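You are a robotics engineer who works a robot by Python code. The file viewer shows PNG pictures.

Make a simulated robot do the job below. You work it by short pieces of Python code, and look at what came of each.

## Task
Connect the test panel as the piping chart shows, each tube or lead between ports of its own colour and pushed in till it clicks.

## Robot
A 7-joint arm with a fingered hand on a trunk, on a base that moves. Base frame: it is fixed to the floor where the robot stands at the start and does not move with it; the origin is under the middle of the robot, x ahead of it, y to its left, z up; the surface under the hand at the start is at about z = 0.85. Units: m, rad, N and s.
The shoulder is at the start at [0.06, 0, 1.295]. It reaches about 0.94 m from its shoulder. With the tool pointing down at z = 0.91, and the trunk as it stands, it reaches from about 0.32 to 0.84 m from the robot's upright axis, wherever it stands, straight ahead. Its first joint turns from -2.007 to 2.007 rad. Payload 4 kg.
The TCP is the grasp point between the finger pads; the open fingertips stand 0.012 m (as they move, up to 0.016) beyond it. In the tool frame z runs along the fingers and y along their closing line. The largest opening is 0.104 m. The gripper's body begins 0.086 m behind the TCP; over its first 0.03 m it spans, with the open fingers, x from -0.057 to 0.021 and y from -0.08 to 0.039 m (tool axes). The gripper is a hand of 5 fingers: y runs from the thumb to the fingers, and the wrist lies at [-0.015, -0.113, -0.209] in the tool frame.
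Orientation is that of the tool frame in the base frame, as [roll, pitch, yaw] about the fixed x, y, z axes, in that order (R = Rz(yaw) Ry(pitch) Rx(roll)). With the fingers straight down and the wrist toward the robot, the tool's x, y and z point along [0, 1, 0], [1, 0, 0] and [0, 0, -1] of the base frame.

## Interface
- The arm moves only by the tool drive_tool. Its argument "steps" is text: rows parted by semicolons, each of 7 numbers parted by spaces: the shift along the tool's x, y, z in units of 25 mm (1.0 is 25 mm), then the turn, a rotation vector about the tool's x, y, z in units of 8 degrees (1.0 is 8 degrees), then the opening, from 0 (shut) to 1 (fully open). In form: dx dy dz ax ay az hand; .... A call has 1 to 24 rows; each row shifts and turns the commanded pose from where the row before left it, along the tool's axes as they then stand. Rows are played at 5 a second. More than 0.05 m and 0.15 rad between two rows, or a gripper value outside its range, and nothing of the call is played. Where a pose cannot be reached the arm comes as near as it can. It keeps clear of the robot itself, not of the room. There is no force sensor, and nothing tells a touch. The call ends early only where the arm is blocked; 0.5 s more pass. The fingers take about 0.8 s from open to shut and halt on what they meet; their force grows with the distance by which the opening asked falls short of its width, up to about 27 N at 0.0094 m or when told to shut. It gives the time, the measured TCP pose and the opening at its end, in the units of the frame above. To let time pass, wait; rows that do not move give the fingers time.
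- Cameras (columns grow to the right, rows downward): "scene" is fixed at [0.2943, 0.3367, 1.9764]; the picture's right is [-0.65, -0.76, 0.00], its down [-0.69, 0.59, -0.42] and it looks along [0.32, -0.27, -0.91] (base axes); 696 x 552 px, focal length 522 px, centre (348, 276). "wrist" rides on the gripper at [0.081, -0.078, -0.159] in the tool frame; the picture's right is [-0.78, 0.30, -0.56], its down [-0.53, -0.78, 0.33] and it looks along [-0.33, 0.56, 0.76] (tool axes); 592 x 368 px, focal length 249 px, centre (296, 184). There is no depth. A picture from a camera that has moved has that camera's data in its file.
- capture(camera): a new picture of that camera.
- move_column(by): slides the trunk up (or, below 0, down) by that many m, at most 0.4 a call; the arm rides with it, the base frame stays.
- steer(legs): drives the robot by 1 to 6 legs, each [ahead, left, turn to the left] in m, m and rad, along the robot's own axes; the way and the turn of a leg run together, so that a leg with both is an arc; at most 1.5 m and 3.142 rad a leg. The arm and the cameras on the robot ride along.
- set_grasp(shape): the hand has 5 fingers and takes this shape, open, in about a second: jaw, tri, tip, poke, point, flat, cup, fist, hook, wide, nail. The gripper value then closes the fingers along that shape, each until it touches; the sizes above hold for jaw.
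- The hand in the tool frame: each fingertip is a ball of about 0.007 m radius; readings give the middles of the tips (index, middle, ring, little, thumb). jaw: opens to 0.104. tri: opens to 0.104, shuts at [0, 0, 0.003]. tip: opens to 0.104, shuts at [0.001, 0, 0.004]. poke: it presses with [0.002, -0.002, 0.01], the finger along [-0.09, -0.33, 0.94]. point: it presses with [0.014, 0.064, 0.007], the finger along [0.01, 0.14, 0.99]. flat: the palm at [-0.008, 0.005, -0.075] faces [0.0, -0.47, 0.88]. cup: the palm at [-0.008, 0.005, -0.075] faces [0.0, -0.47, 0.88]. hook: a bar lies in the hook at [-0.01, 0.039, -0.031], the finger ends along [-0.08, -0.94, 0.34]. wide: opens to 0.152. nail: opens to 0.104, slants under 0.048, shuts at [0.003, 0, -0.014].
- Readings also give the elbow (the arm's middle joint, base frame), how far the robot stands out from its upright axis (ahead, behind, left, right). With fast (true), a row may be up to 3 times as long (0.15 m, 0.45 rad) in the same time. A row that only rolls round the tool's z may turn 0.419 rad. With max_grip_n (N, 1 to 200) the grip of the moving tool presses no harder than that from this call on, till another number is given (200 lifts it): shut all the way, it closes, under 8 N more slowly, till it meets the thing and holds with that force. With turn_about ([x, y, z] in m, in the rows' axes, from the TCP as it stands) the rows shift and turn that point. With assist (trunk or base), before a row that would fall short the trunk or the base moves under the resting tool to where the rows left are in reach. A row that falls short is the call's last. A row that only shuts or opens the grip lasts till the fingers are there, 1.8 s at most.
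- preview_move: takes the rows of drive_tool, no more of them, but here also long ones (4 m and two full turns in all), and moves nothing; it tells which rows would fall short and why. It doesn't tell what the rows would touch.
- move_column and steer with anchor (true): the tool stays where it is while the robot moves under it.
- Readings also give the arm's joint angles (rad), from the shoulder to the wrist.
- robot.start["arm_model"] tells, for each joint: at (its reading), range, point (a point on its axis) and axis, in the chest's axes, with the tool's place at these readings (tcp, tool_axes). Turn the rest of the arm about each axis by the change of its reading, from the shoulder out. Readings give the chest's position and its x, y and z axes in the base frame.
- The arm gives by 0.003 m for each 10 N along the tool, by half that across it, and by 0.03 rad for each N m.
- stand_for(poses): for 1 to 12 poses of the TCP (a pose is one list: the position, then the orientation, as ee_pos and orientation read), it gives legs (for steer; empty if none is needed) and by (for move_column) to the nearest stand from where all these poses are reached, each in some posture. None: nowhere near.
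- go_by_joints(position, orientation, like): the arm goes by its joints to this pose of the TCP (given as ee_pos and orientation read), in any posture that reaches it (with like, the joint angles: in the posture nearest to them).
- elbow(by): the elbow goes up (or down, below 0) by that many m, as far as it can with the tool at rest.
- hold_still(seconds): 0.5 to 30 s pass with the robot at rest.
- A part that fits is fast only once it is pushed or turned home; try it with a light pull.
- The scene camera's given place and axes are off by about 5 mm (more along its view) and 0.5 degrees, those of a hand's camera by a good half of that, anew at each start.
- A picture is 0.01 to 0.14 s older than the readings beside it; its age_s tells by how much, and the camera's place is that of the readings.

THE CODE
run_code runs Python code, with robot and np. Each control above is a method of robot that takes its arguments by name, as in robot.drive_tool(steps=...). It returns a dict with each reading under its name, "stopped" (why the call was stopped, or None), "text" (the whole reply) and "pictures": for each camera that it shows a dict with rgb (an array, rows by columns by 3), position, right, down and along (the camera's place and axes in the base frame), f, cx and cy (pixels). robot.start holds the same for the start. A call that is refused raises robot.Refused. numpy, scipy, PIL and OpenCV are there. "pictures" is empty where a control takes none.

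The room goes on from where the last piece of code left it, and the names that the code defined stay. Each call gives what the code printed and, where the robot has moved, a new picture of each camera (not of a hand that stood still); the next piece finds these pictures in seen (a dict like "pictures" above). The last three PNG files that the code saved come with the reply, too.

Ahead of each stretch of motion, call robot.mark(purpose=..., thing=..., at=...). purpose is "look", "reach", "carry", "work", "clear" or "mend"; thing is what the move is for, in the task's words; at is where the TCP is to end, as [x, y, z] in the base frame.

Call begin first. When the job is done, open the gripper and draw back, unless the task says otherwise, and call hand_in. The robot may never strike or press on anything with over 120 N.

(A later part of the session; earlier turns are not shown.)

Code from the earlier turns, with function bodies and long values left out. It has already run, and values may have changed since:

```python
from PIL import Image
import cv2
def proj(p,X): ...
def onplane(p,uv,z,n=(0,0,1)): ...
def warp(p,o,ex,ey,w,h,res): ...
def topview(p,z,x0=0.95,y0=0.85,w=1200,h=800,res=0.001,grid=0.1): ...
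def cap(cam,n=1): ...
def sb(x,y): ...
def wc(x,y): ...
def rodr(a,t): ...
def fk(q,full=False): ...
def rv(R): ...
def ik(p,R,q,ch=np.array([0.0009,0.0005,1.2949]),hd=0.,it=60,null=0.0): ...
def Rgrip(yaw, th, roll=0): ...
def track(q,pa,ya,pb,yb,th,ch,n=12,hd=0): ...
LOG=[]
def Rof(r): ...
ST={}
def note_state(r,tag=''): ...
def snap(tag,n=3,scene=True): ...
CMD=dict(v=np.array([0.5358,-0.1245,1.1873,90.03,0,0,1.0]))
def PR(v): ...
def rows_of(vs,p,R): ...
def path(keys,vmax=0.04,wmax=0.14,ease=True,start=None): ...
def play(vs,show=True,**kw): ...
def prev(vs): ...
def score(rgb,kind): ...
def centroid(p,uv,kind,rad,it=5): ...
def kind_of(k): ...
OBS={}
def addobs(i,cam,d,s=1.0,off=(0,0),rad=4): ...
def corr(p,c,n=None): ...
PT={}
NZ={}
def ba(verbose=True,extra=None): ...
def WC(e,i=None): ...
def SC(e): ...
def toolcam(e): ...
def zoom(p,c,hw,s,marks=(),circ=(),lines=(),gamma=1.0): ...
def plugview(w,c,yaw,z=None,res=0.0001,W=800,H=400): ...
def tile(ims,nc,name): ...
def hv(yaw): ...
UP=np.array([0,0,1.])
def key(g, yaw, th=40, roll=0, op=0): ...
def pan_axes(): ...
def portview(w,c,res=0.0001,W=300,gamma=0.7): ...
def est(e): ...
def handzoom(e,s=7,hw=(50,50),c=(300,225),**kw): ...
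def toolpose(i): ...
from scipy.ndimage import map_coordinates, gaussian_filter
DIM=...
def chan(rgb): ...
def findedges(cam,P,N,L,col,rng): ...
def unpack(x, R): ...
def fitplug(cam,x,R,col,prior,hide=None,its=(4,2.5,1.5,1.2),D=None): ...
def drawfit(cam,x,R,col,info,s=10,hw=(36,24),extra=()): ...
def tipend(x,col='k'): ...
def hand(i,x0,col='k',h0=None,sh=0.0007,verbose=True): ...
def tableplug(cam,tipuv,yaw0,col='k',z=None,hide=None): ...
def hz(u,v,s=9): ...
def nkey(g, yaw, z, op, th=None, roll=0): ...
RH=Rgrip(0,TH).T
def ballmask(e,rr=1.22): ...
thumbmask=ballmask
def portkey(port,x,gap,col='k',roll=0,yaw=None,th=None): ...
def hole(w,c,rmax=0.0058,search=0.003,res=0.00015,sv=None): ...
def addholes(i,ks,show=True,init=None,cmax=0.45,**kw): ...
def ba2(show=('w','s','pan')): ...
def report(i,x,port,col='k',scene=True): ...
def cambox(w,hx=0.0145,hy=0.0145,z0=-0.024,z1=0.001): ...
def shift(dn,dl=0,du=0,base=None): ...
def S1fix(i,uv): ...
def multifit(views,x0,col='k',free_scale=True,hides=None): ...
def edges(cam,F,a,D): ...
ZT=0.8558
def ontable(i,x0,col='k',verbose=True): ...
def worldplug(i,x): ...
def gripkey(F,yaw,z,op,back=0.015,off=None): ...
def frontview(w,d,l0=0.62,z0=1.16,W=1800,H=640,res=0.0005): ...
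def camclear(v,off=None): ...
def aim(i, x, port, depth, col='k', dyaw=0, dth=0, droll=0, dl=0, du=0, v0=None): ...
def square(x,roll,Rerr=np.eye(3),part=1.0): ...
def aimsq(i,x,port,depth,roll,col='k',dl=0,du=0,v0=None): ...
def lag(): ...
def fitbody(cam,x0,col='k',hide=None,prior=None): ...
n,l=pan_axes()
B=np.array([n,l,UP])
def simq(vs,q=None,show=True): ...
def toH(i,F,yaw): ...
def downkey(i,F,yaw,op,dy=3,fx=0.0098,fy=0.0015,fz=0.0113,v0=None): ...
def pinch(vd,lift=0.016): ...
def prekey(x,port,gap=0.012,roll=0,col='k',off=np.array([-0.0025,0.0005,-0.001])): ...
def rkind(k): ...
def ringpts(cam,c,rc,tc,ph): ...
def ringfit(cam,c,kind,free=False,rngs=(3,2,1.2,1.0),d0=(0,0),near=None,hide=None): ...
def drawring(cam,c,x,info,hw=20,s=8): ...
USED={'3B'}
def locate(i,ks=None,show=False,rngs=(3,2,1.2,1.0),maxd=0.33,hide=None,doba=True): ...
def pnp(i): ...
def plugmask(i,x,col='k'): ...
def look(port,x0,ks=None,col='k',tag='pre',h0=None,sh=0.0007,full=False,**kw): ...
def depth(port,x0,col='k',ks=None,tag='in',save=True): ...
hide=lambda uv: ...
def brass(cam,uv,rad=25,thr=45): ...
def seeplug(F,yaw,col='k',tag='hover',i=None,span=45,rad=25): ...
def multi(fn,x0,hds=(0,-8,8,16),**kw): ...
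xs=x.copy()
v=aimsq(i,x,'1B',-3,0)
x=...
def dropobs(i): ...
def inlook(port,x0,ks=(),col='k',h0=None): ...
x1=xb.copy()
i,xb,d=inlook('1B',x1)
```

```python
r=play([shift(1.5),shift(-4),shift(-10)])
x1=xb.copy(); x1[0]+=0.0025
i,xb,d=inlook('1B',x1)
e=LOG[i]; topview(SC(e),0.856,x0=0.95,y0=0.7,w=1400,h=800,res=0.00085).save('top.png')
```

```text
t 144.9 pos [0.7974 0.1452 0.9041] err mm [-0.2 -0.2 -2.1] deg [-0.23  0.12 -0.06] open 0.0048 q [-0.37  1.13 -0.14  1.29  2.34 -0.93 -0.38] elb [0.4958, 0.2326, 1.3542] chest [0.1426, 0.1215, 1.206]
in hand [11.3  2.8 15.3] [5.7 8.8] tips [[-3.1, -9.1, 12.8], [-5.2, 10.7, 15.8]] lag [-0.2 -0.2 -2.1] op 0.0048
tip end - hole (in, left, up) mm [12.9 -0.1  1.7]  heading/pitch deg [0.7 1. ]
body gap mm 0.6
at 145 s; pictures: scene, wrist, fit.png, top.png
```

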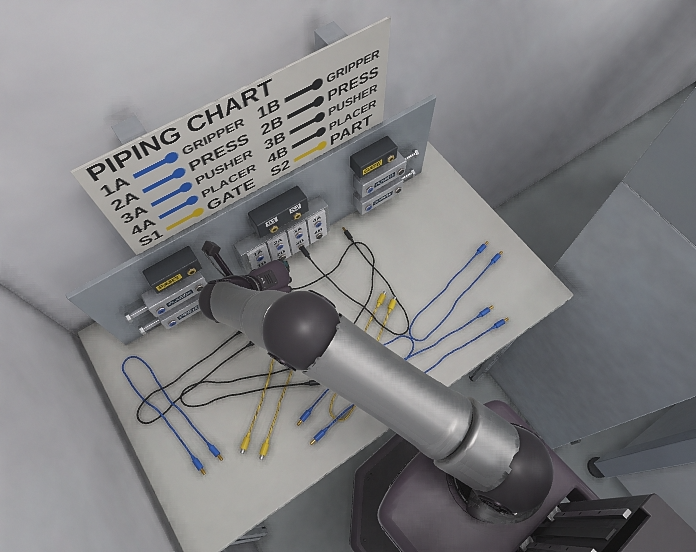

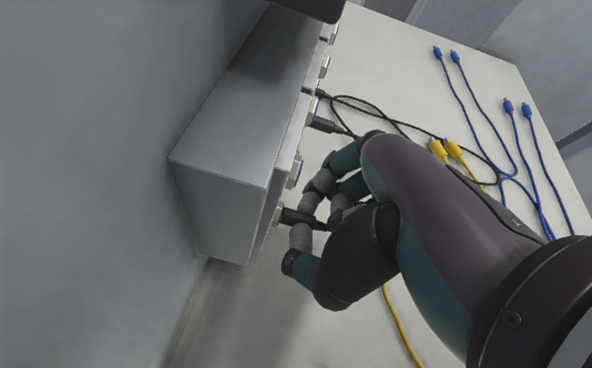

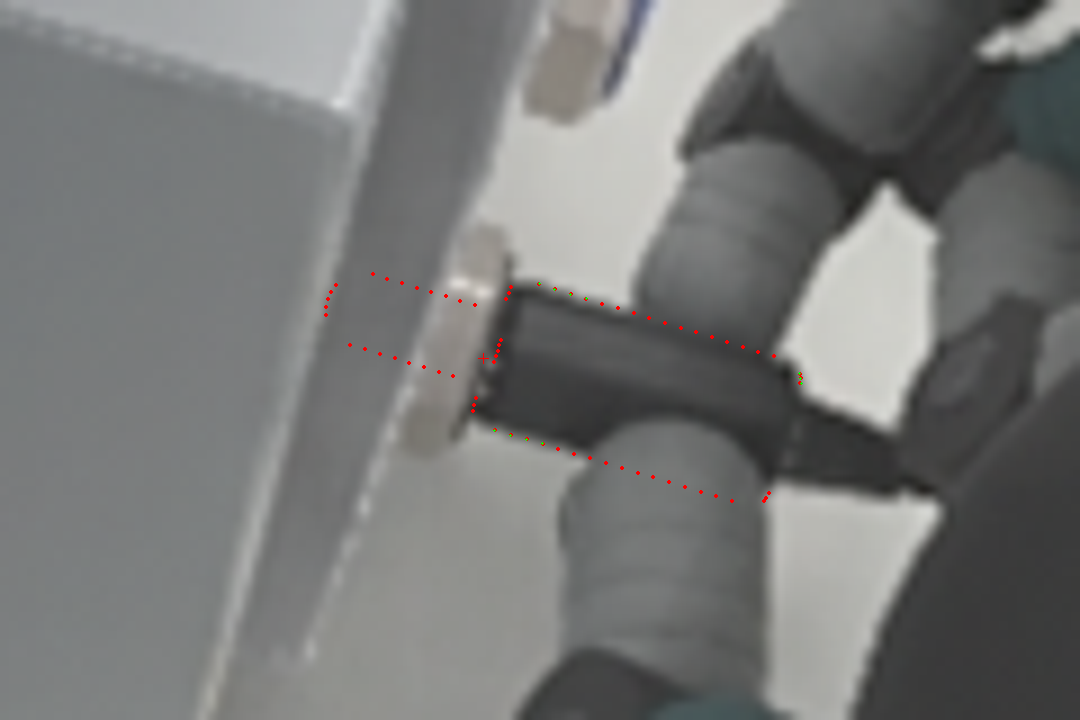

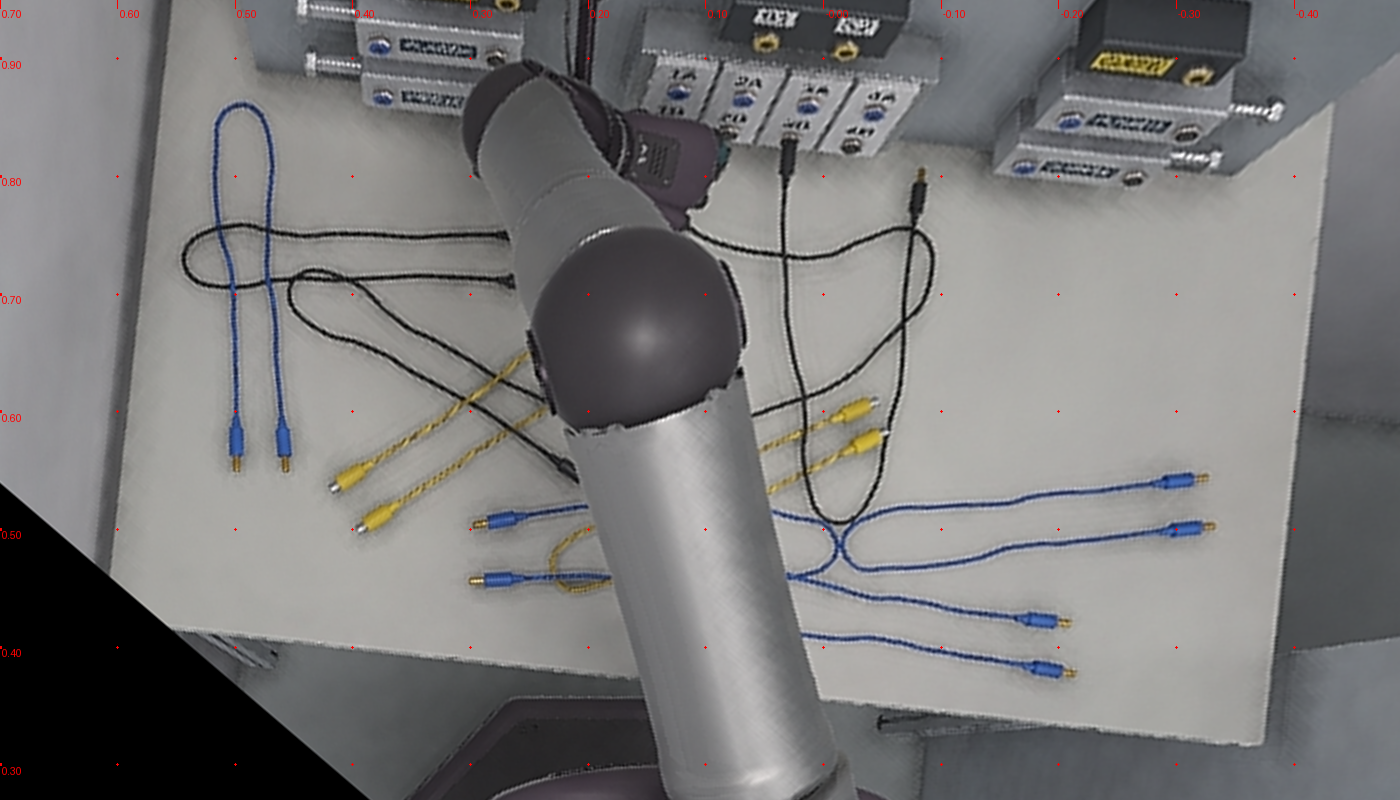

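```python
USED.add('1B')
def sceneplug(j,uv,yaw,col='k',rad=6):
    s=SC(LOG[j]); c=brass(s,np.array(uv),rad,thr=30); M=onplane(s,c,ZT); a=s['rgb'].astype(float); Dk=-a.mean(2) if col=='k' else a[...,2]-a[...,0]
    ys=np.arange(yaw-50,yaw+51,1.); sc=[]
    for yw in ys:
        P=np.array([M-hv(yw)*(0.00675+t)+np.cross(UP,hv(yw))*s_ for t in np.linspace(0.002,0.03,14) for s_ in (-0.003,0,0.003)]); U=proj(s,P)
        sc.append(map_coordinates(Dk,[U[:,1]-.5,U[:,0]-.5],order=1).mean())
    yw=ys[np.argmax(sc)]; F=M-hv(yw)*0.00675; print('scene plug front',F.round(4),'heading',yw); return F,yw
j=[k for k,e in enumerate(LOG) if e['tag']=='shut3'][-1]
F,yw=sceneplug(j,(335,350),107)
s=SC(LOG[j]); zoom(s,(335,345),(40,30),10,marks=[F]).save('z.png')
hov=gripkey(F,yw+4,0.868,0.23)
v0=CMD['v'].copy(); vo=shift(1.5); vo[6]=0.22
k1=shift(-12,6,22,base=vo); k2=np.array([0.72,0.14,0.965,20,38,0,0.23]); k3=np.array([0.645,0.105,0.945,75,40,0,0.23])
vs=[vo]+path([k1,k2,k3,hov],start=vo); prev(vs); _=simq(vs)
```

```text
scene plug front [0.5813 0.1254 0.8558] heading 113.0
20 rows: every row is in reach
fingertips at the last pose, as now bent (base frame): [[0.598, 0.117, 0.88], [0.603, 0.082, 0.914], [0.61, 0.065, 0.911], [0.615, 0.053, 0.91], [0.581, 0.106, 0.882]]
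[  0.799   0.145   0.906 -11.044  22.246   0.   ] [-0.26  1.13  0.04  1.28  2.16 -1.01 -0.31] 0.0
[  0.791   0.151   0.923 -11.044  22.246   0.   ] [-0.19  1.09  0.17  1.33  2.07 -1.08 -0.26] 0.0
[ 0.767  0.151  0.946 -6.785 25.229  0.   ] [-0.17  0.98  0.21  1.52  1.93 -1.03 -0.15] 0.0
[ 0.753  0.148  0.955 -0.174 29.466  0.   ] [-0.17  0.9   0.18  1.69  1.75 -0.92  0.  ] 0.0
[ 0.741  0.146  0.96   6.668 33.316  0.   ] [-0.19  0.85  0.13  1.84  1.53 -0.81  0.18] 0.0
[ 0.73   0.143  0.964 13.834 36.512  0.   ] [-0.2   0.81  0.08  1.96  1.25 -0.74  0.39] 0.0
[ 0.717  0.139  0.965 21.485 38.112  0.   ] [-0.16  0.78  0.06  2.06  0.94 -0.71  0.57] 0.0
[ 0.705  0.134  0.964 29.319 38.638  0.   ] [-0.07  0.77  0.06  2.13  0.64 -0.72  0.7 ] 0.0
[ 0.694  0.128  0.963 37.158 39.069  0.   ] [ 0.05  0.77  0.08  2.19  0.34 -0.73  0.78] 0.0
[ 0.683  0.121  0.96  45.002 39.413  0.   ] [ 0.17  0.77  0.11  2.21  0.05 -0.75  0.83] 0.0
[ 0.673  0.115  0.957 52.848 39.678  0.   ] [ 0.3   0.79  0.13  2.21 -0.22 -0.74  0.87] 0.0
[ 0.663  0.11   0.953 60.698 39.864  0.   ] [ 0.43  0.81  0.16  2.19 -0.49 -0.73  0.91] 0.0
[ 0.653  0.106  0.949 68.548 39.972  0.   ] [ 0.53  0.83  0.18  2.16 -0.76 -0.7   0.96] 0.0
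[ 0.643  0.105  0.944 76.399 39.984  0.   ] [ 0.61  0.86  0.21  2.12 -1.01 -0.68  1.03] 0.0
[ 0.633  0.105  0.936 84.22  39.345  0.   ] [ 0.65  0.89  0.22  2.07 -1.25 -0.67  1.1 ] 0.0
[ 0.623  0.106  0.924 91.939 37.924  0.   ] [ 0.65  0.92  0.2   2.02 -1.44 -0.69  1.15] 0.0
[ 0.613  0.108  0.909 99.531 35.927  0.   ] [ 0.62  0.96  0.16  1.97 -1.57 -0.71  1.17] 0.0
[  0.603   0.11    0.892 107.01   33.542   0.   ] [ 0.57  0.99  0.11  1.93 -1.67 -0.74  1.15] 0.0
[  0.594   0.114   0.874 114.416  30.936   0.   ] [ 0.51  1.03  0.07  1.89 -1.73 -0.77  1.1 ] 0.0
[  0.59    0.116   0.868 117.     30.      0.   ] [ 0.47  1.04  0.03  1.88 -1.73 -0.79  1.07] 0.0
at 145 s; pictures: scene, wrist, z.png
```

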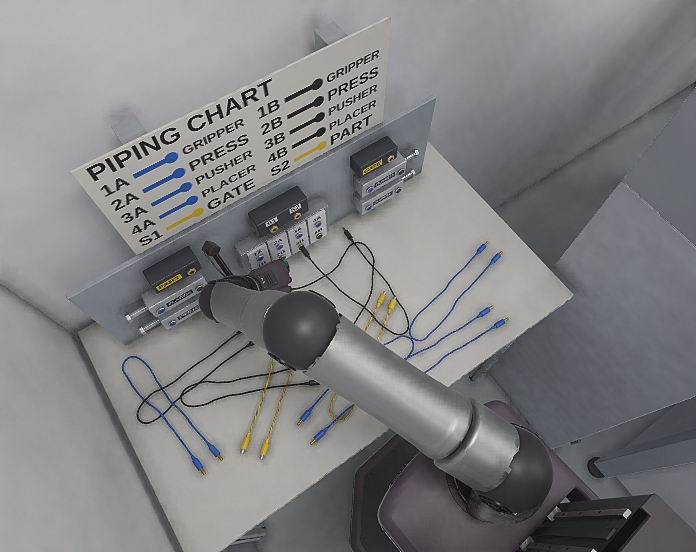

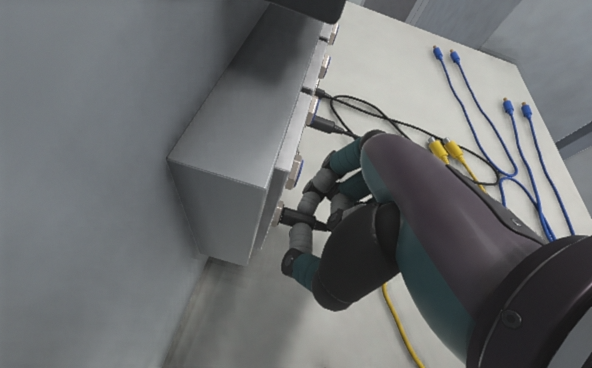

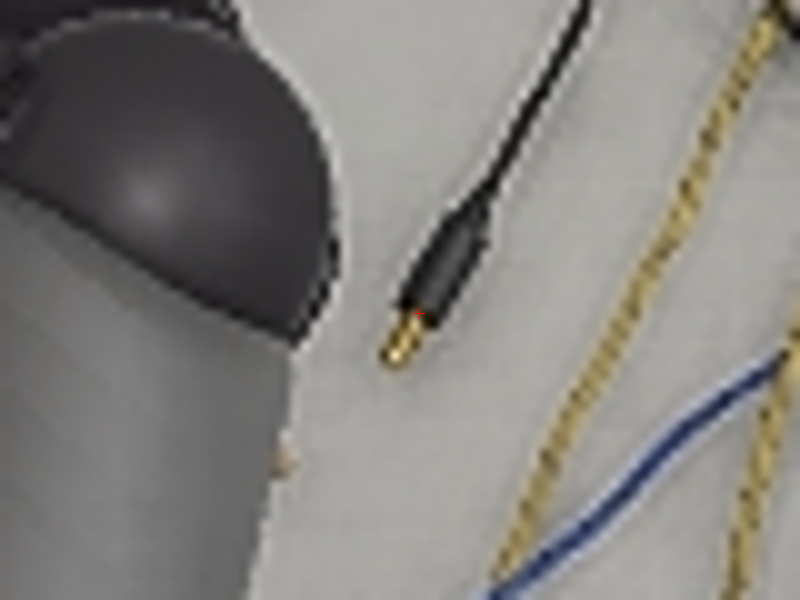

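```python
robot.mark(purpose='clear',thing='black tube in port 1B',at=[float(a) for a in k1[:3]])
play([vo],show=False,max_grip_n=200)
hov[2]=0.872
robot.mark(purpose='reach',thing='black tube 1B-GRIPPER, second plug',at=[float(a) for a in hov[:3]])
r=play(path([k1,k2,k3,hov]))
i,x,F2,y2=seeplug(F,yw)
```

```text
t 151.0 pos [0.5863 0.1152 0.8712] err mm [-4.1 -0.4 -0.8] deg [-0.08  0.21  0.13] open 0.0233 q [ 0.17  1.06 -0.32  1.9  -1.53 -1.06  1.05] elb [0.4979, 0.0645, 1.3763] chest [0.1411, 0.1204, 1.204]
on table [ 15.7  -0.1 -15.5] [-12.7   0. ] {'end': (5, -0.11), 'body': (19, -0.01), 'front': (6, 0.1), 'tip': (16, -0.11), 'rim': (5, -0.03)} tips [[-5.1, -19.7, 13.6], [-5.9, 18.1, 13.8]]
plug front [0.5789 0.1286 0.8558] heading 104.3 moved mm [-2.4  3.2  0. ]
at 151 s; pictures: scene, wrist, fit.png
```

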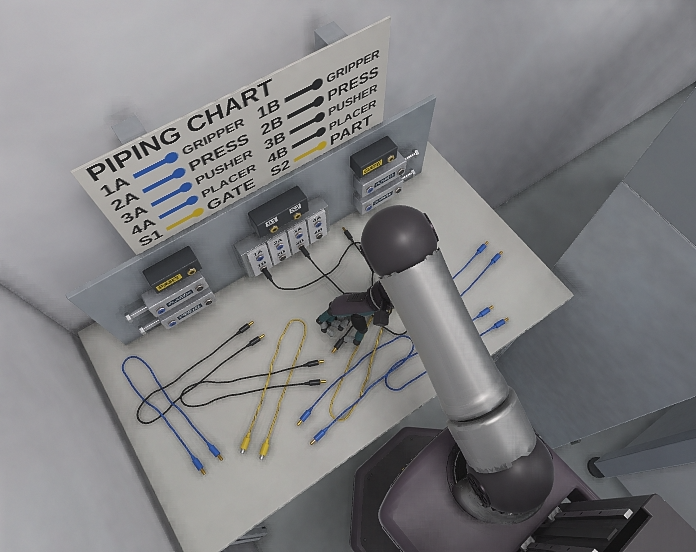

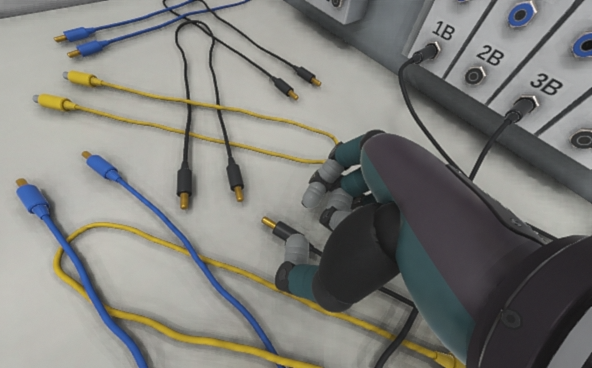

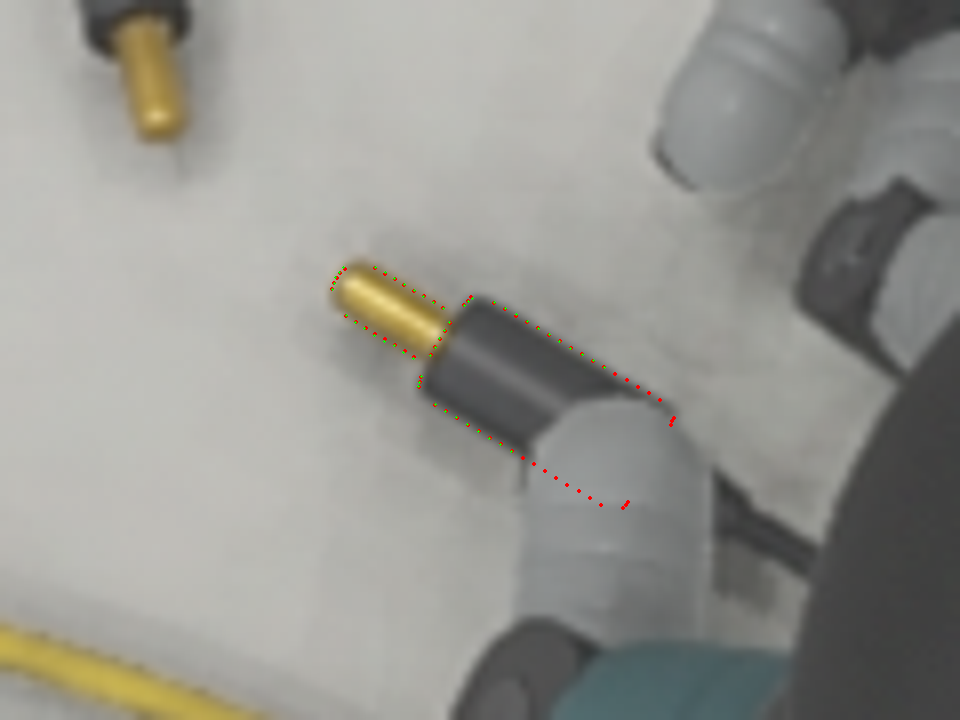

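```python
def pinch(vd,fin=27):
    v1=vd.copy(); v1[2]+=0.007
    play([v1,vd]); zt=ST['p'][2]
    if zt>0.8475: print('HIGH: not closed'); return None
    v=vd.copy(); v[6]=0; play([v],max_grip_n=5,show=False)
    u=v.copy(); u[2]+=0.008; u2=v.copy(); u2[2]+=0.016
    return play([v,u,u2],max_grip_n=fin)
def held(x0=(0.0105,0.003,0.014,0.05,0.07),col='k'):
    global xs
    e=snap('held'); i=len(LOG)-1
    x,info=multi(lambda u:hand(i,u,col,h0=0.0128,sh=0.002),x0,hds=(0,-7,7)); print('tips',(e['tips'][[0,4]]@RH*1e3).round(1).tolist(),'op',e['op'])
    xs=x.copy(); xs[2]=x[2]-0.0105*np.sin(x[4]); drawfit(toolcam(e),x,RH,col,info,s=8,hw=(60,45)).save('fit.png'); return i,x
vd=downkey(i,F2,y2,0.23,dy=5,fx=0.0102,fz=0.012); print(vd.round(4))
robot.mark(purpose='reach',thing='black tube 1B-GRIPPER, second plug',at=[float(a) for a in vd[:3]])
r=pinch(vd)
if r: i,x=held()
```

```text
[  0.5873   0.1202   0.8445 109.2722  30.       0.       0.23  ]
t 151.8 pos [0.5837 0.1186 0.8448] err mm [-3.6 -1.6  0.3] deg [0.05 0.26 0.07] open 0.0233 q [ 0.19  1.12 -0.27  1.94 -1.35 -1.01  0.97] elb [0.5083, 0.0597, 1.3582] chest [0.141, 0.1204, 1.2041]
t 154.6 pos [0.5842 0.1207 0.8596] err mm [-3.1  0.5 -0.9] deg [ 0.02  0.35 -0.05] open 0.0042 q [ 0.18  1.08 -0.28  1.96 -1.36 -1.01  0.99] elb [0.501, 0.0643, 1.3697] chest [0.1411, 0.1204, 1.204]
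fit [ 9.5  3.2 12.6] [0.7 0.2] {'end': (5, -0.07), 'body': (7, 0.0), 'front': (6, 0.15), 'tip': (15, 0.05), 'rim': (5, -0.12), 'rear': (4, 0.05)}
tips [[-4.0, -8.3, 12.7], [-5.7, 11.6, 13.7]] op 0.0042
at 155 s; pictures: scene, wrist, fit.png
```

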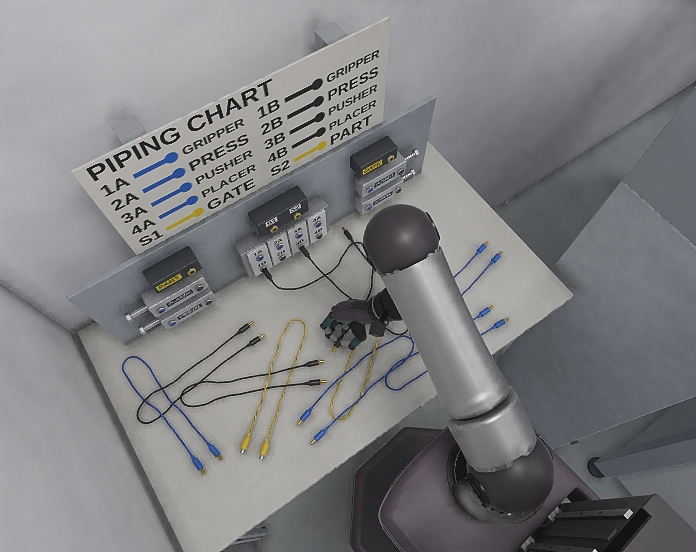

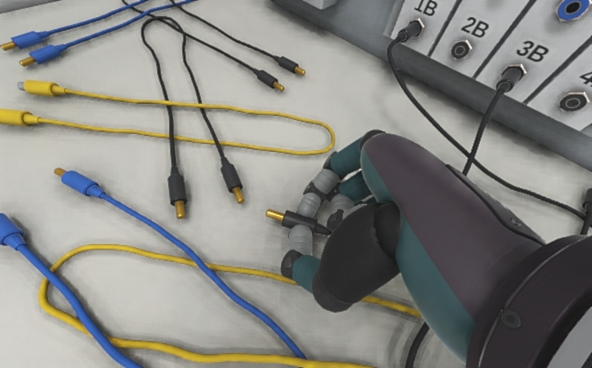

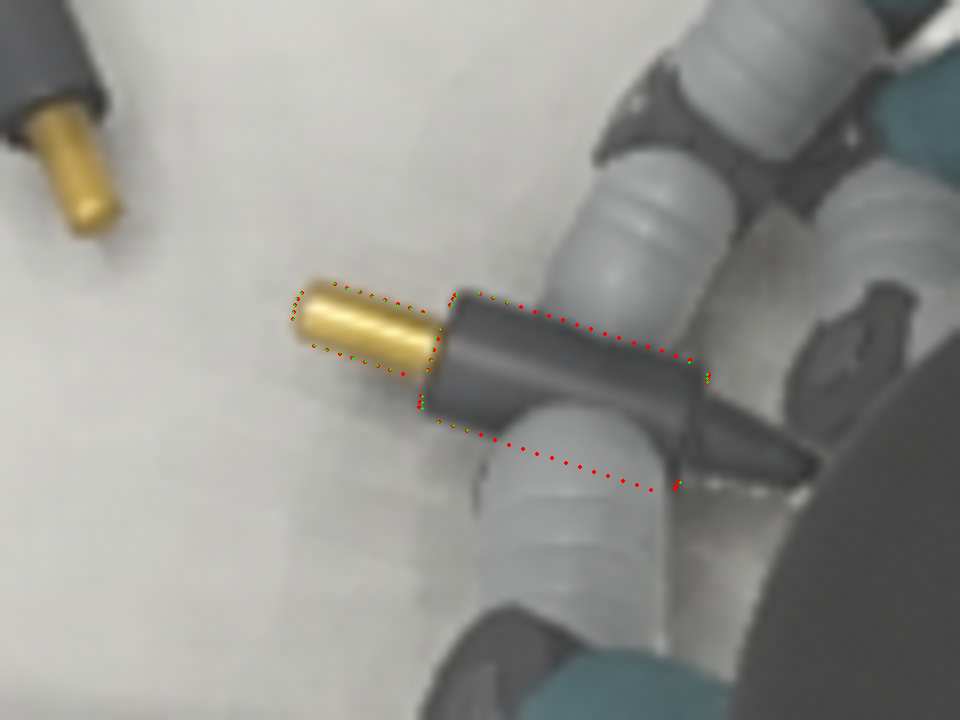

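```python
HP=np.array([(275,275),(285,235),(300,195),(330,150),(365,128),(400,132),(480,185),(545,238),(592,230),(592,368),(465,368),(400,290),(350,315),(315,305),(280,292)],np.float32)
def vcam(v):
    p,R=PR(v); tc=toolcam(LOG[-1]); q=dict(tc); q['position']=p+R@tc['position']
    for k in('right','down','along'): q[k]=R@tc[k]
    return q
def sees(v,ks):
    c=vcam(v); o={}
    for k in ks:
        uv=proj(c,PT[k]); dd=PT[k]-c['position']; ok=10<uv[0]<582 and 10<uv[1]<358 and cv2.pointPolygonTest(HP,(float(uv[0]),float(uv[1])),True)<-10 and dd@c['along']>0
        o[k]=(uv.round().astype(int).tolist(),round(float(np.linalg.norm(dd)),2),round(float(dd@n/np.linalg.norm(dd)),2)) if ok else None
    return o
import cv2
for roll in (0,-10,-15,-20,-25,-30):
    pk=prekey(x,'RlB',gap=0.014,roll=roll); print(roll,pk.round(3),camclear(pk),camclear(shift(30,base=pk)))
RK=['RlA','RlB','RuA','RuB','GATE']
for m in ([0.62,-0.03,0.95,60,34,0,0],[0.655,-0.13,0.945,35,33,-5,0],[0.675,-0.175,0.935,20,32,-10,0],[0.70,-0.21,0.925,8,31,-15,0]): print(m,sees(m,RK))
```

```text
0 [ 0.735 -0.231  0.903 -6.929 29.78   0.     0.   ] 35.4 5.4
-10 [  0.735  -0.233   0.904  -6.941  29.912 -10.      0.   ] 35.4 5.4
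-15 [  0.734  -0.234   0.905  -6.956  29.981 -15.      0.   ] 35.4 5.4
-20 [  0.734  -0.235   0.905  -6.978  30.053 -20.      0.   ] 36.6 10.7
-25 [  0.734  -0.236   0.906  -7.007  30.13  -25.      0.   ] 41.3 22.0
-30 [  0.734  -0.236   0.907  -7.045  30.213 -30.      0.   ] 49.6 26.2
[0.62, -0.03, 0.95, 60, 34, 0, 0] {'RlA': ([355, 110], 0.34, 0.73), 'RlB': ([419, 106], 0.38, 0.66), 'RuA': ([371, 51], 0.3, 0.82), 'RuB': ([450, 48], 0.34, 0.72), 'GATE': None}
[0.655, -0.13, 0.945, 35, 33, -5, 0] {'RlA': ([235, 152], 0.28, 0.7), 'RlB': ([302, 129], 0.31, 0.63), 'RuA': ([225, 89], 0.24, 0.83), 'RuB': ([309, 69], 0.27, 0.72), 'GATE': None}
[0.675, -0.175, 0.935, 20, 32, -10, 0] {'RlA': ([178, 196], 0.24, 0.66), 'RlB': ([255, 155], 0.27, 0.58), 'RuA': ([153, 122], 0.19, 0.82), 'RuB': ([254, 87], 0.23, 0.68), 'GATE': None}
[0.7, -0.21, 0.925, 8, 31, -15, 0] {'RlA': ([145, 256], 0.2, 0.56), 'RlB': ([234, 185], 0.23, 0.48), 'RuA': ([104, 166], 0.14, 0.77), 'RuB': ([232, 106], 0.19, 0.59), 'GATE': None}
at 155 s; pictures: none, as the robot has not moved
```

```python
pk=prekey(x,'RlB',gap=0.012,roll=-24)
robot.mark(purpose='carry',thing='black tube from 1B to GRIPPER',at=[float(a) for a in pk[:3]])
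m=[0.675,-0.175,0.935,20,32,-10,0]
vs=path([[0.588,0.11,0.91,100,31,0,0],[0.612,-0.02,0.955,62,33,0,0],m]); prev(vs); r=play(vs)
e=snap('wayR'); i=len(LOG)-1
old={k:PT[k].copy() for k in RK}
locate(i,['RlA','RlB','RuA','RuB'],show=True,rngs=(4,2.5,1.5,1))
print({k:(B@(PT[k]-old[k])*1e3).round(1).tolist() for k in RK},{k:(B@PT[k]).round(4).tolist() for k in RK})
x,info=hand(i,x,sh=0.0015)
```

```text
13 rows: every row is in reach
fingertips at the last pose, as now bent (base frame): [[0.671, -0.183, 0.948], [0.634, -0.179, 0.978], [0.616, -0.184, 0.975], [0.604, -0.187, 0.973], [0.662, -0.164, 0.945]]
t 157.9 pos [ 0.6715 -0.1758  0.934 ] err mm [-3.5 -0.8 -1. ] deg [ 0.04 -0.04  0.12] open 0.004 q [ 0.16  1.   -0.49  1.96 -0.07 -0.7   1.21] elb [0.4905, 0.0725, 1.3933] chest [0.141, 0.1201, 1.2041]
found {'RlA': [-0.7, 1.0], 'RlB': [-0.2, 1.0], 'RuA': [-1.3, 1.3], 'RuB': [-0.2, 1.3]} 
resid {'RlA': [0.0, 0.1], 'RlB': [-0.1, -0.1], 'RuA': [0.2, 0.0], 'RuB': [-0.1, -0.1]} nz [ 0.3 -0.7  0.3 -0.4 -0.1  0.1]
{'RlA': [0.1, -0.0, -0.4], 'RlB': [-0.1, -0.0, -0.4], 'RuA': [0.0, 0.1, -0.3], 'RuB': [-0.1, -0.1, -0.5], 'GATE': [0.0, -0.0, -0.4]} {'RlA': [0.7894, -0.059, 0.9145], 'RlB': [0.7898, -0.1469, 0.9145], 'RuA': [0.7892, -0.0589, 0.9896], 'RuB': [0.7899, -0.1468, 0.9895], 'GATE': [0.7898, -0.1111, 1.0647]}
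in hand [11.8  3.6 13.8] [ 6.3 11.2] {'end': (5, 0.24), 'body': (8, -0.11), 'front': (6, -0.1), 'tip': (16, -0.05), 'rim': (5, -0.13), 'rear': (4, -0.0)} tips [[-0.6, -8.2, 14.7], [-4.1, 12.7, 14.4]]
at 159 s; pictures: scene, wrist, rings.png
```

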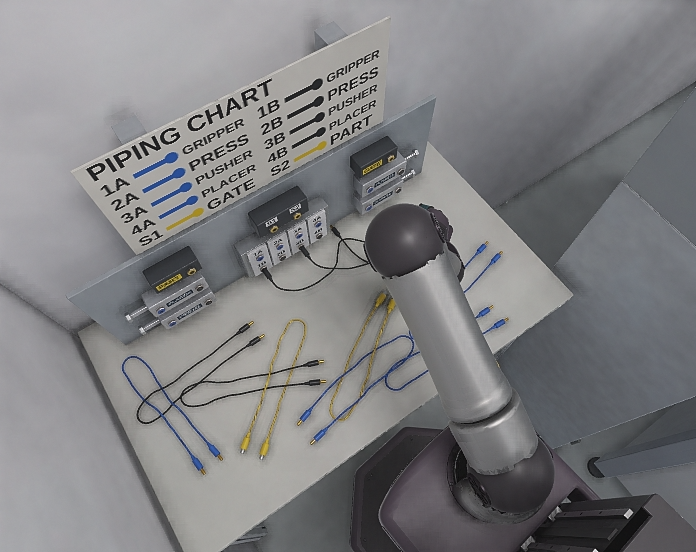

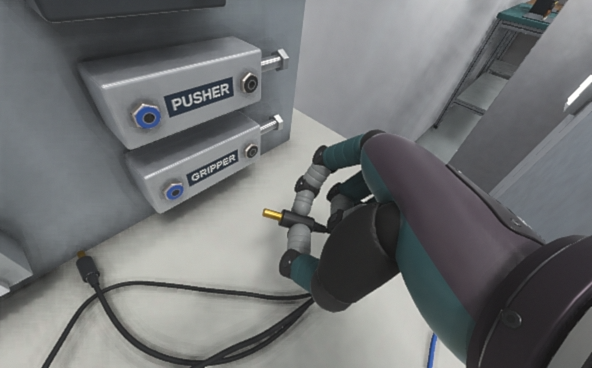

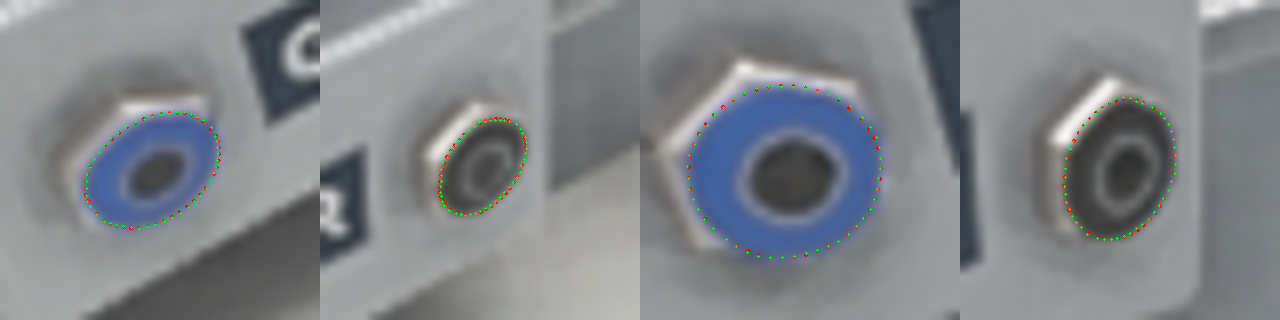

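```python
for roll in (-20,-24,-28,-32):
  for part in (1,0.6):
    xx=x.copy(); xx[3]*=part; xx[4]*=part
    pk=prekey(xx,'RlB',gap=0.012,roll=roll); c=vcam(shift(28,base=pk))['position']; print(roll,part,pk.round(3),camclear(pk),camclear(shift(28,base=pk)),(B@c).round(3))
Image.fromarray(LOG[i]['w']['rgb']).resize((1184,736),Image.BICUBIC).save('w.png')
```

```text
-20 1 [  0.731  -0.233   0.906 -12.778  21.035 -20.      0.   ] 4.8 -5.5 [ 0.815 -0.024  1.04 ]
-20 0.6 [  0.732  -0.234   0.905 -10.188  24.66  -20.      0.   ] 15.0 5.3 [ 0.8   -0.022  1.04 ]
-24 1 [  0.731  -0.234   0.906 -12.968  21.541 -24.      0.   ] 14.1 -5.5 [ 0.815 -0.016  1.031]
-24 0.6 [  0.732  -0.235   0.905 -10.303  24.966 -24.      0.   ] 21.4 12.6 [ 0.8   -0.014  1.031]
-28 1 [  0.731  -0.234   0.907 -13.204  22.08  -28.      0.   ] 22.5 -5.5 [ 0.815 -0.008  1.021]
-28 0.6 [  0.732  -0.236   0.906 -10.446  25.292 -28.      0.   ] 31.2 12.6 [ 0.8   -0.006  1.021]
-32 1 [  0.731  -0.235   0.907 -13.495  22.661 -32.      0.   ] 21.1 -5.5 [ 0.815 -0.001  1.011]
-32 0.6 [  0.732  -0.236   0.906 -10.621  25.644 -32.      0.   ] 27.4 12.6 [0.8   0.001 1.011]
at 159 s; pictures: w.png
```

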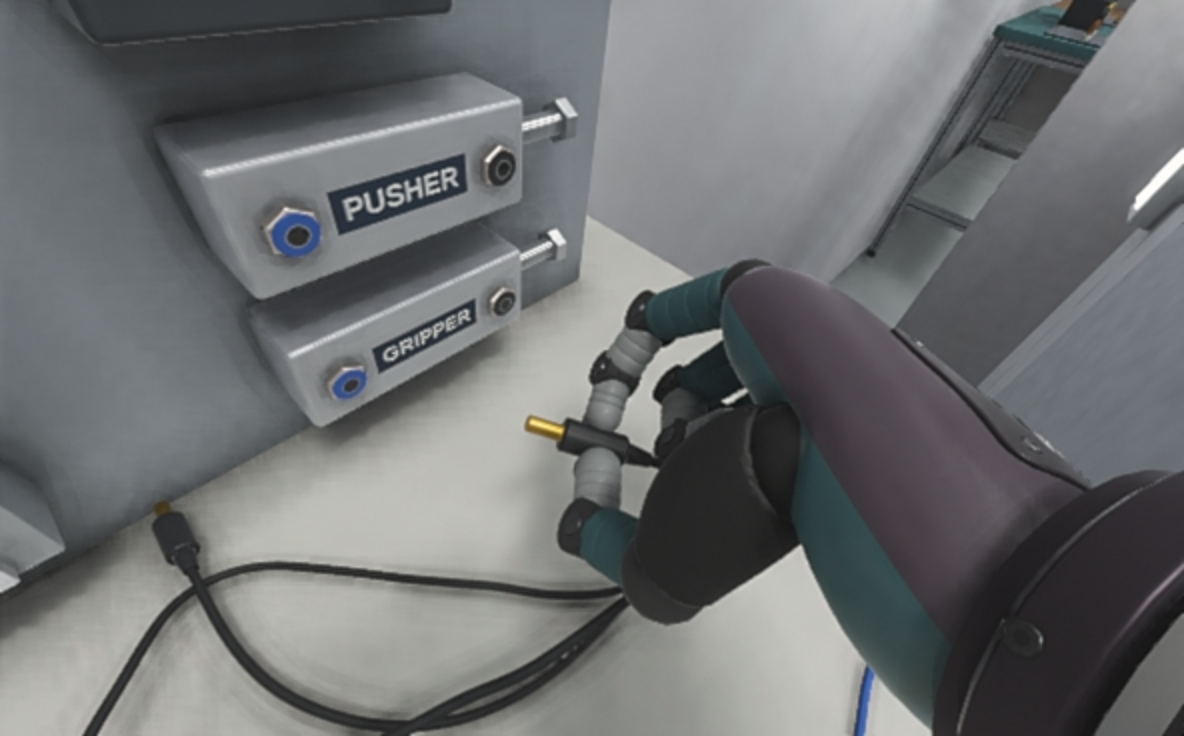

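```python
def prekey(x,port,gap=0.012,roll=0,col='k',off=np.array([-0.0025,0.0,-0.001]),part=1.0):
    xx=np.array(x); xx[3:]*=part; u=square(xx,roll); R=Rgrip(u[0],u[1],roll)
    return np.array([*(PT[port]-gap*n-R@tipend(x,col)-off),u[0],u[1],roll,0])
xs=x.copy(); xs[2]=x[2]-0.0105*np.sin(x[4])
pk=prekey(x,'RlB',gap=0.010,roll=-25,part=0.65,off=np.array([-0.003,-0.0005,-0.001])); print(pk.round(4),camclear(shift(26,base=pk)))
k1=shift(-18,4,6,base=pk); k1[3]+=8; k1[5]=-21
vs=path([k1,pk],vmax=0.03); prev(vs); r=play(vs,max_grip_n=20)
i,x,d=look('RlB',x,['RlA','RlB','RuB'],sh=0.0015)
```

```text
[  0.7346  -0.235    0.9049 -10.6765  24.6282 -25.       0.    ] 9.9
6 rows: every row is in reach
fingertips at the last pose, as now bent (base frame): [[0.733, -0.236, 0.92], [0.705, -0.206, 0.948], [0.688, -0.202, 0.947], [0.675, -0.198, 0.946], [0.733, -0.218, 0.912]]
t 160.6 pos [ 0.7329 -0.2355  0.9033] err mm [-1.7 -0.5 -1.6] deg [ 0.02 -0.1  -0.11] open 0.004 q [-0.44  1.91 -1.41  1.45  1.    0.38  1.42] elb [0.4972, 0.2606, 1.0898] chest [0.1409, 0.1211, 1.2047]
in hand [10.4  1.7 12.8] [-4.1  8.1] {'end': (5, 0.33), 'body': (8, 0.03), 'front': (6, -0.1), 'tip': (16, -0.12), 'rim': (5, -0.13), 'rear': (3, -0.07)} tips [[-3.0, -8.2, 12.5], [-4.7, 11.4, 15.2]]
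resid {'RlA': [0.4, 0.1], 'RlB': [-0.2, 0.1], 'RuB': [-0.3, -0.3]} nz [ 0.7 -0.5 -0.1 -0.6  0.3  1.6]
tip end - hole (in, left, up) mm [-12.   -3.1   0.1]  heading/pitch deg [-7.   4.3]
lag [-1.6 -0.7 -1.6]
at 161 s; pictures: scene, wrist, fit.png
```

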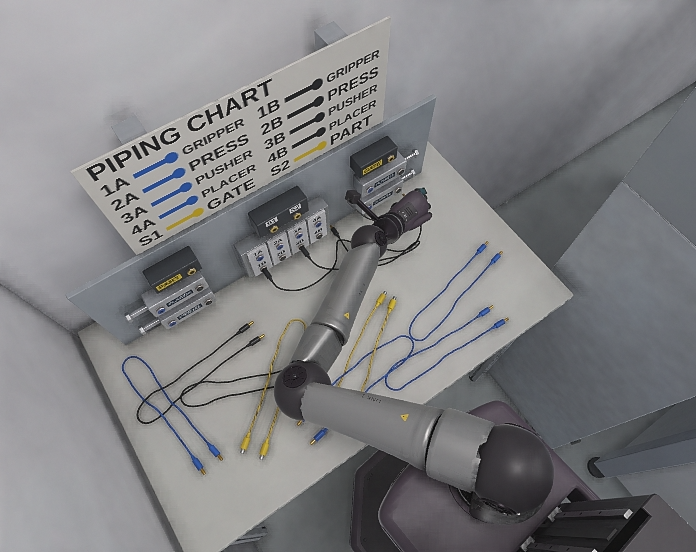

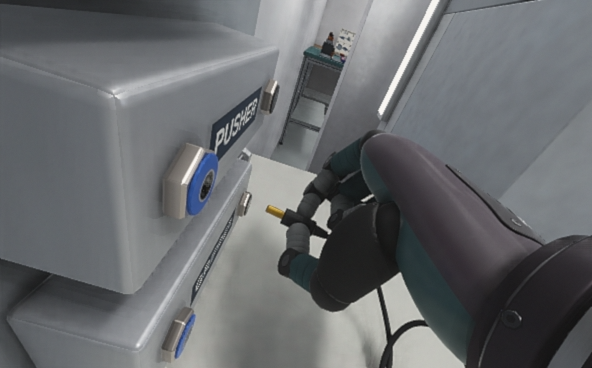

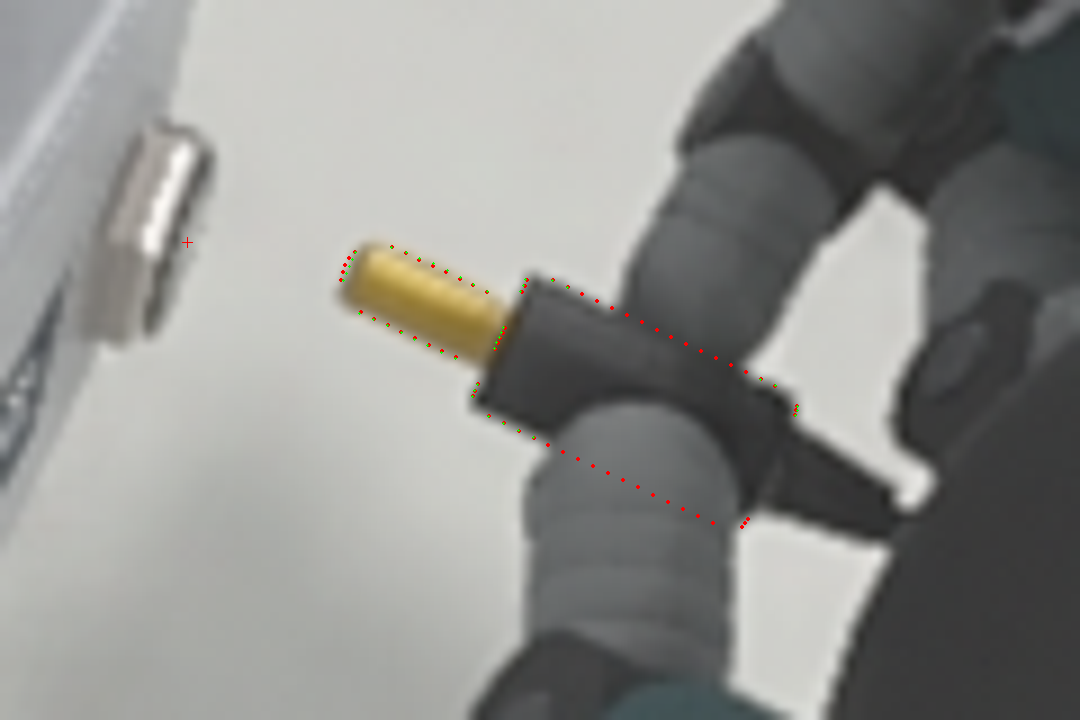

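```python
xs=x.copy(); xs[2]=x[2]-0.0105*np.sin(x[4])
def aimpart(i,x,port,depth,roll,col='k',pp=1.0,ph=1.0,dl=0,du=0):
    v0=CMD['v']; xx=x.copy(); xx[4]*=pp; xx[3]=xx[3]*ph if xx[3]>0 else xx[3]
    u=square(xx,roll,toolpose(i)[1]@PR(v0)[1].T)
    return aim(i,x,port,depth,col,u[0]-v0[3],u[1]-v0[4],roll-v0[5],dl,du,v0)
v=aimpart(i,x,'RlB',-3,-25,pp=0.8); print(v.round(4),camclear(v),camclear(shift(20,base=v)))
robot.mark(purpose='work',thing='black tube into GRIPPER black port',at=[float(a) for a in shift(16,base=v)[:3]])
if camclear(shift(20,base=v))>5:
    r=play(path([v],vmax=0.008))
    i,x,d=look('RlB',x,['RlA','RlB','RuB','RuA'],sh=0.001)
```

```text
[  0.7438  -0.2363   0.906   -1.6761  21.5262 -25.       0.    ] 26.1 19.6
t 161.7 pos [ 0.7419 -0.2356  0.9043] err mm [-1.9  0.7 -1.7] deg [0.04 0.12 0.08] open 0.004 q [-0.4   1.77 -1.27  1.48  1.    0.17  1.18] elb [0.5135, 0.2501, 1.1386] chest [0.1409, 0.121, 1.2047]
in hand [11.   1.8 12.3] [-2.9  6.1] {'end': (5, 0.1), 'body': (7, 0.02), 'front': (6, -0.04), 'tip': (16, -0.0), 'rim': (5, 0.02), 'rear': (6, 0.0)} tips [[-2.2, -7.8, 14.1], [-3.2, 12.3, 15.7]]
resid {'RlA': [0.1, 0.1], 'RlB': [-0.4, 0.4], 'RuB': [-0.6, -0.3], 'RuA': [0.3, -0.1]} nz [ 0.  -1.2  0.1  0.1  2.2  0.8]
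tip end - hole (in, left, up) mm [-2.8  0.4 -1.6]  heading/pitch deg [ 1. -1.]
lag [-1.9  0.5 -1.7]
at 162 s; pictures: scene, wrist, fit.png
```

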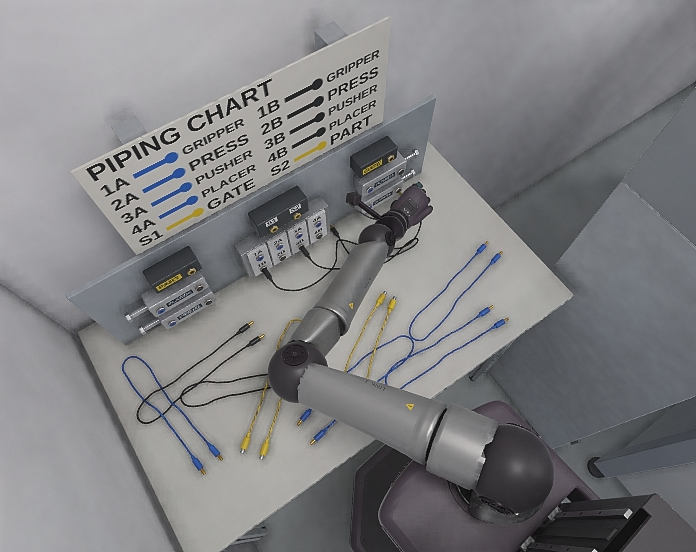

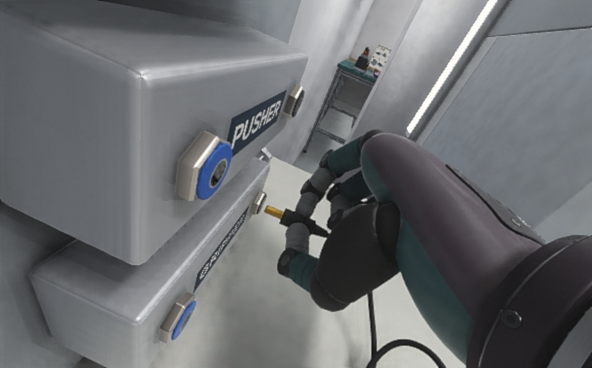

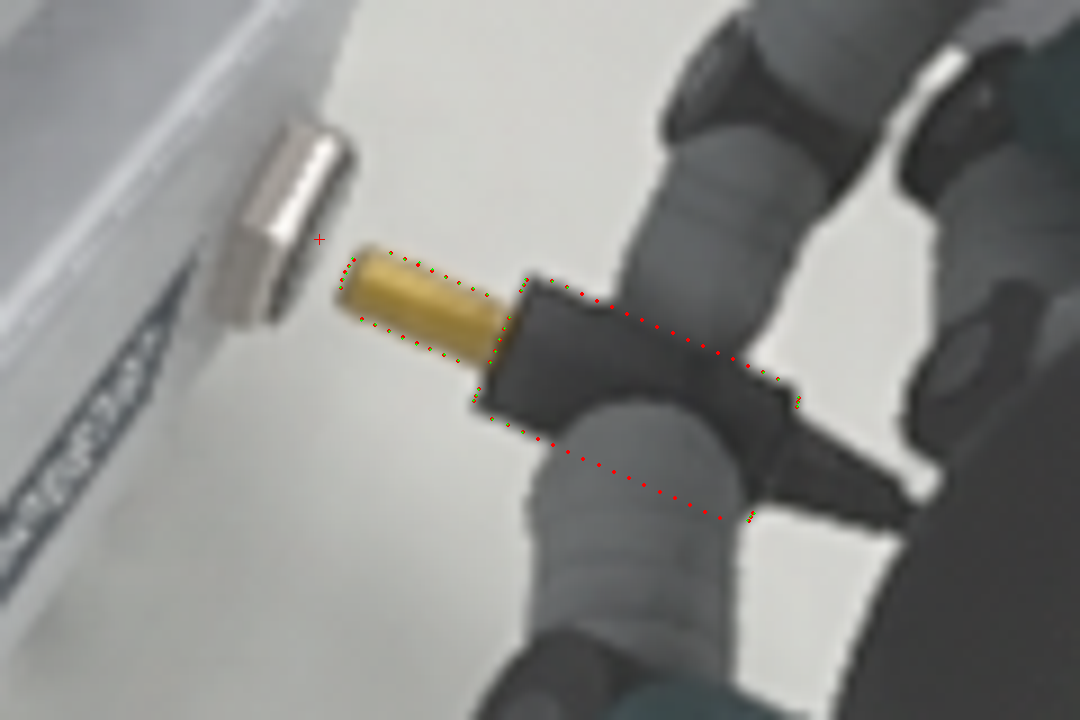

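```python
r=play([shift(0.7,-0.55,1.45),shift(4,-0.55,1.45),shift(8,-0.4,1.3)])
i,xb,d=inlook('RlB',x,['RlA','RuA','RuB'])
```

```text
t 162.7 pos [ 0.7484 -0.2376  0.9045] err mm [-3.3 -0.  -2.8] deg [0.1  0.07 0.04] open 0.004 q [-0.39  1.78 -1.29  1.45  1.    0.19  1.19] elb [0.5185, 0.2477, 1.1335] chest [0.1407, 0.121, 1.2047]
resid {'RlA': [0.3, 0.1], 'RuB': [-0.4, -0.1]} nz [ 0.2 -0.3  0.6 -0.4  0.2  1.4]
in hand [10.7  2.1 12.7] [-1.6  8.8] tips [[-2.2, -7.8, 14.1], [-4.0, 12.7, 14.9]] lag [-3.3 -0.4 -2.8] op 0.004
tip end - hole (in, left, up) mm [ 3.  -0.3 -0.2]  heading/pitch deg [3.1 0.8]
body gap mm 10.4
at 163 s; pictures: scene, wrist, fit.png
```

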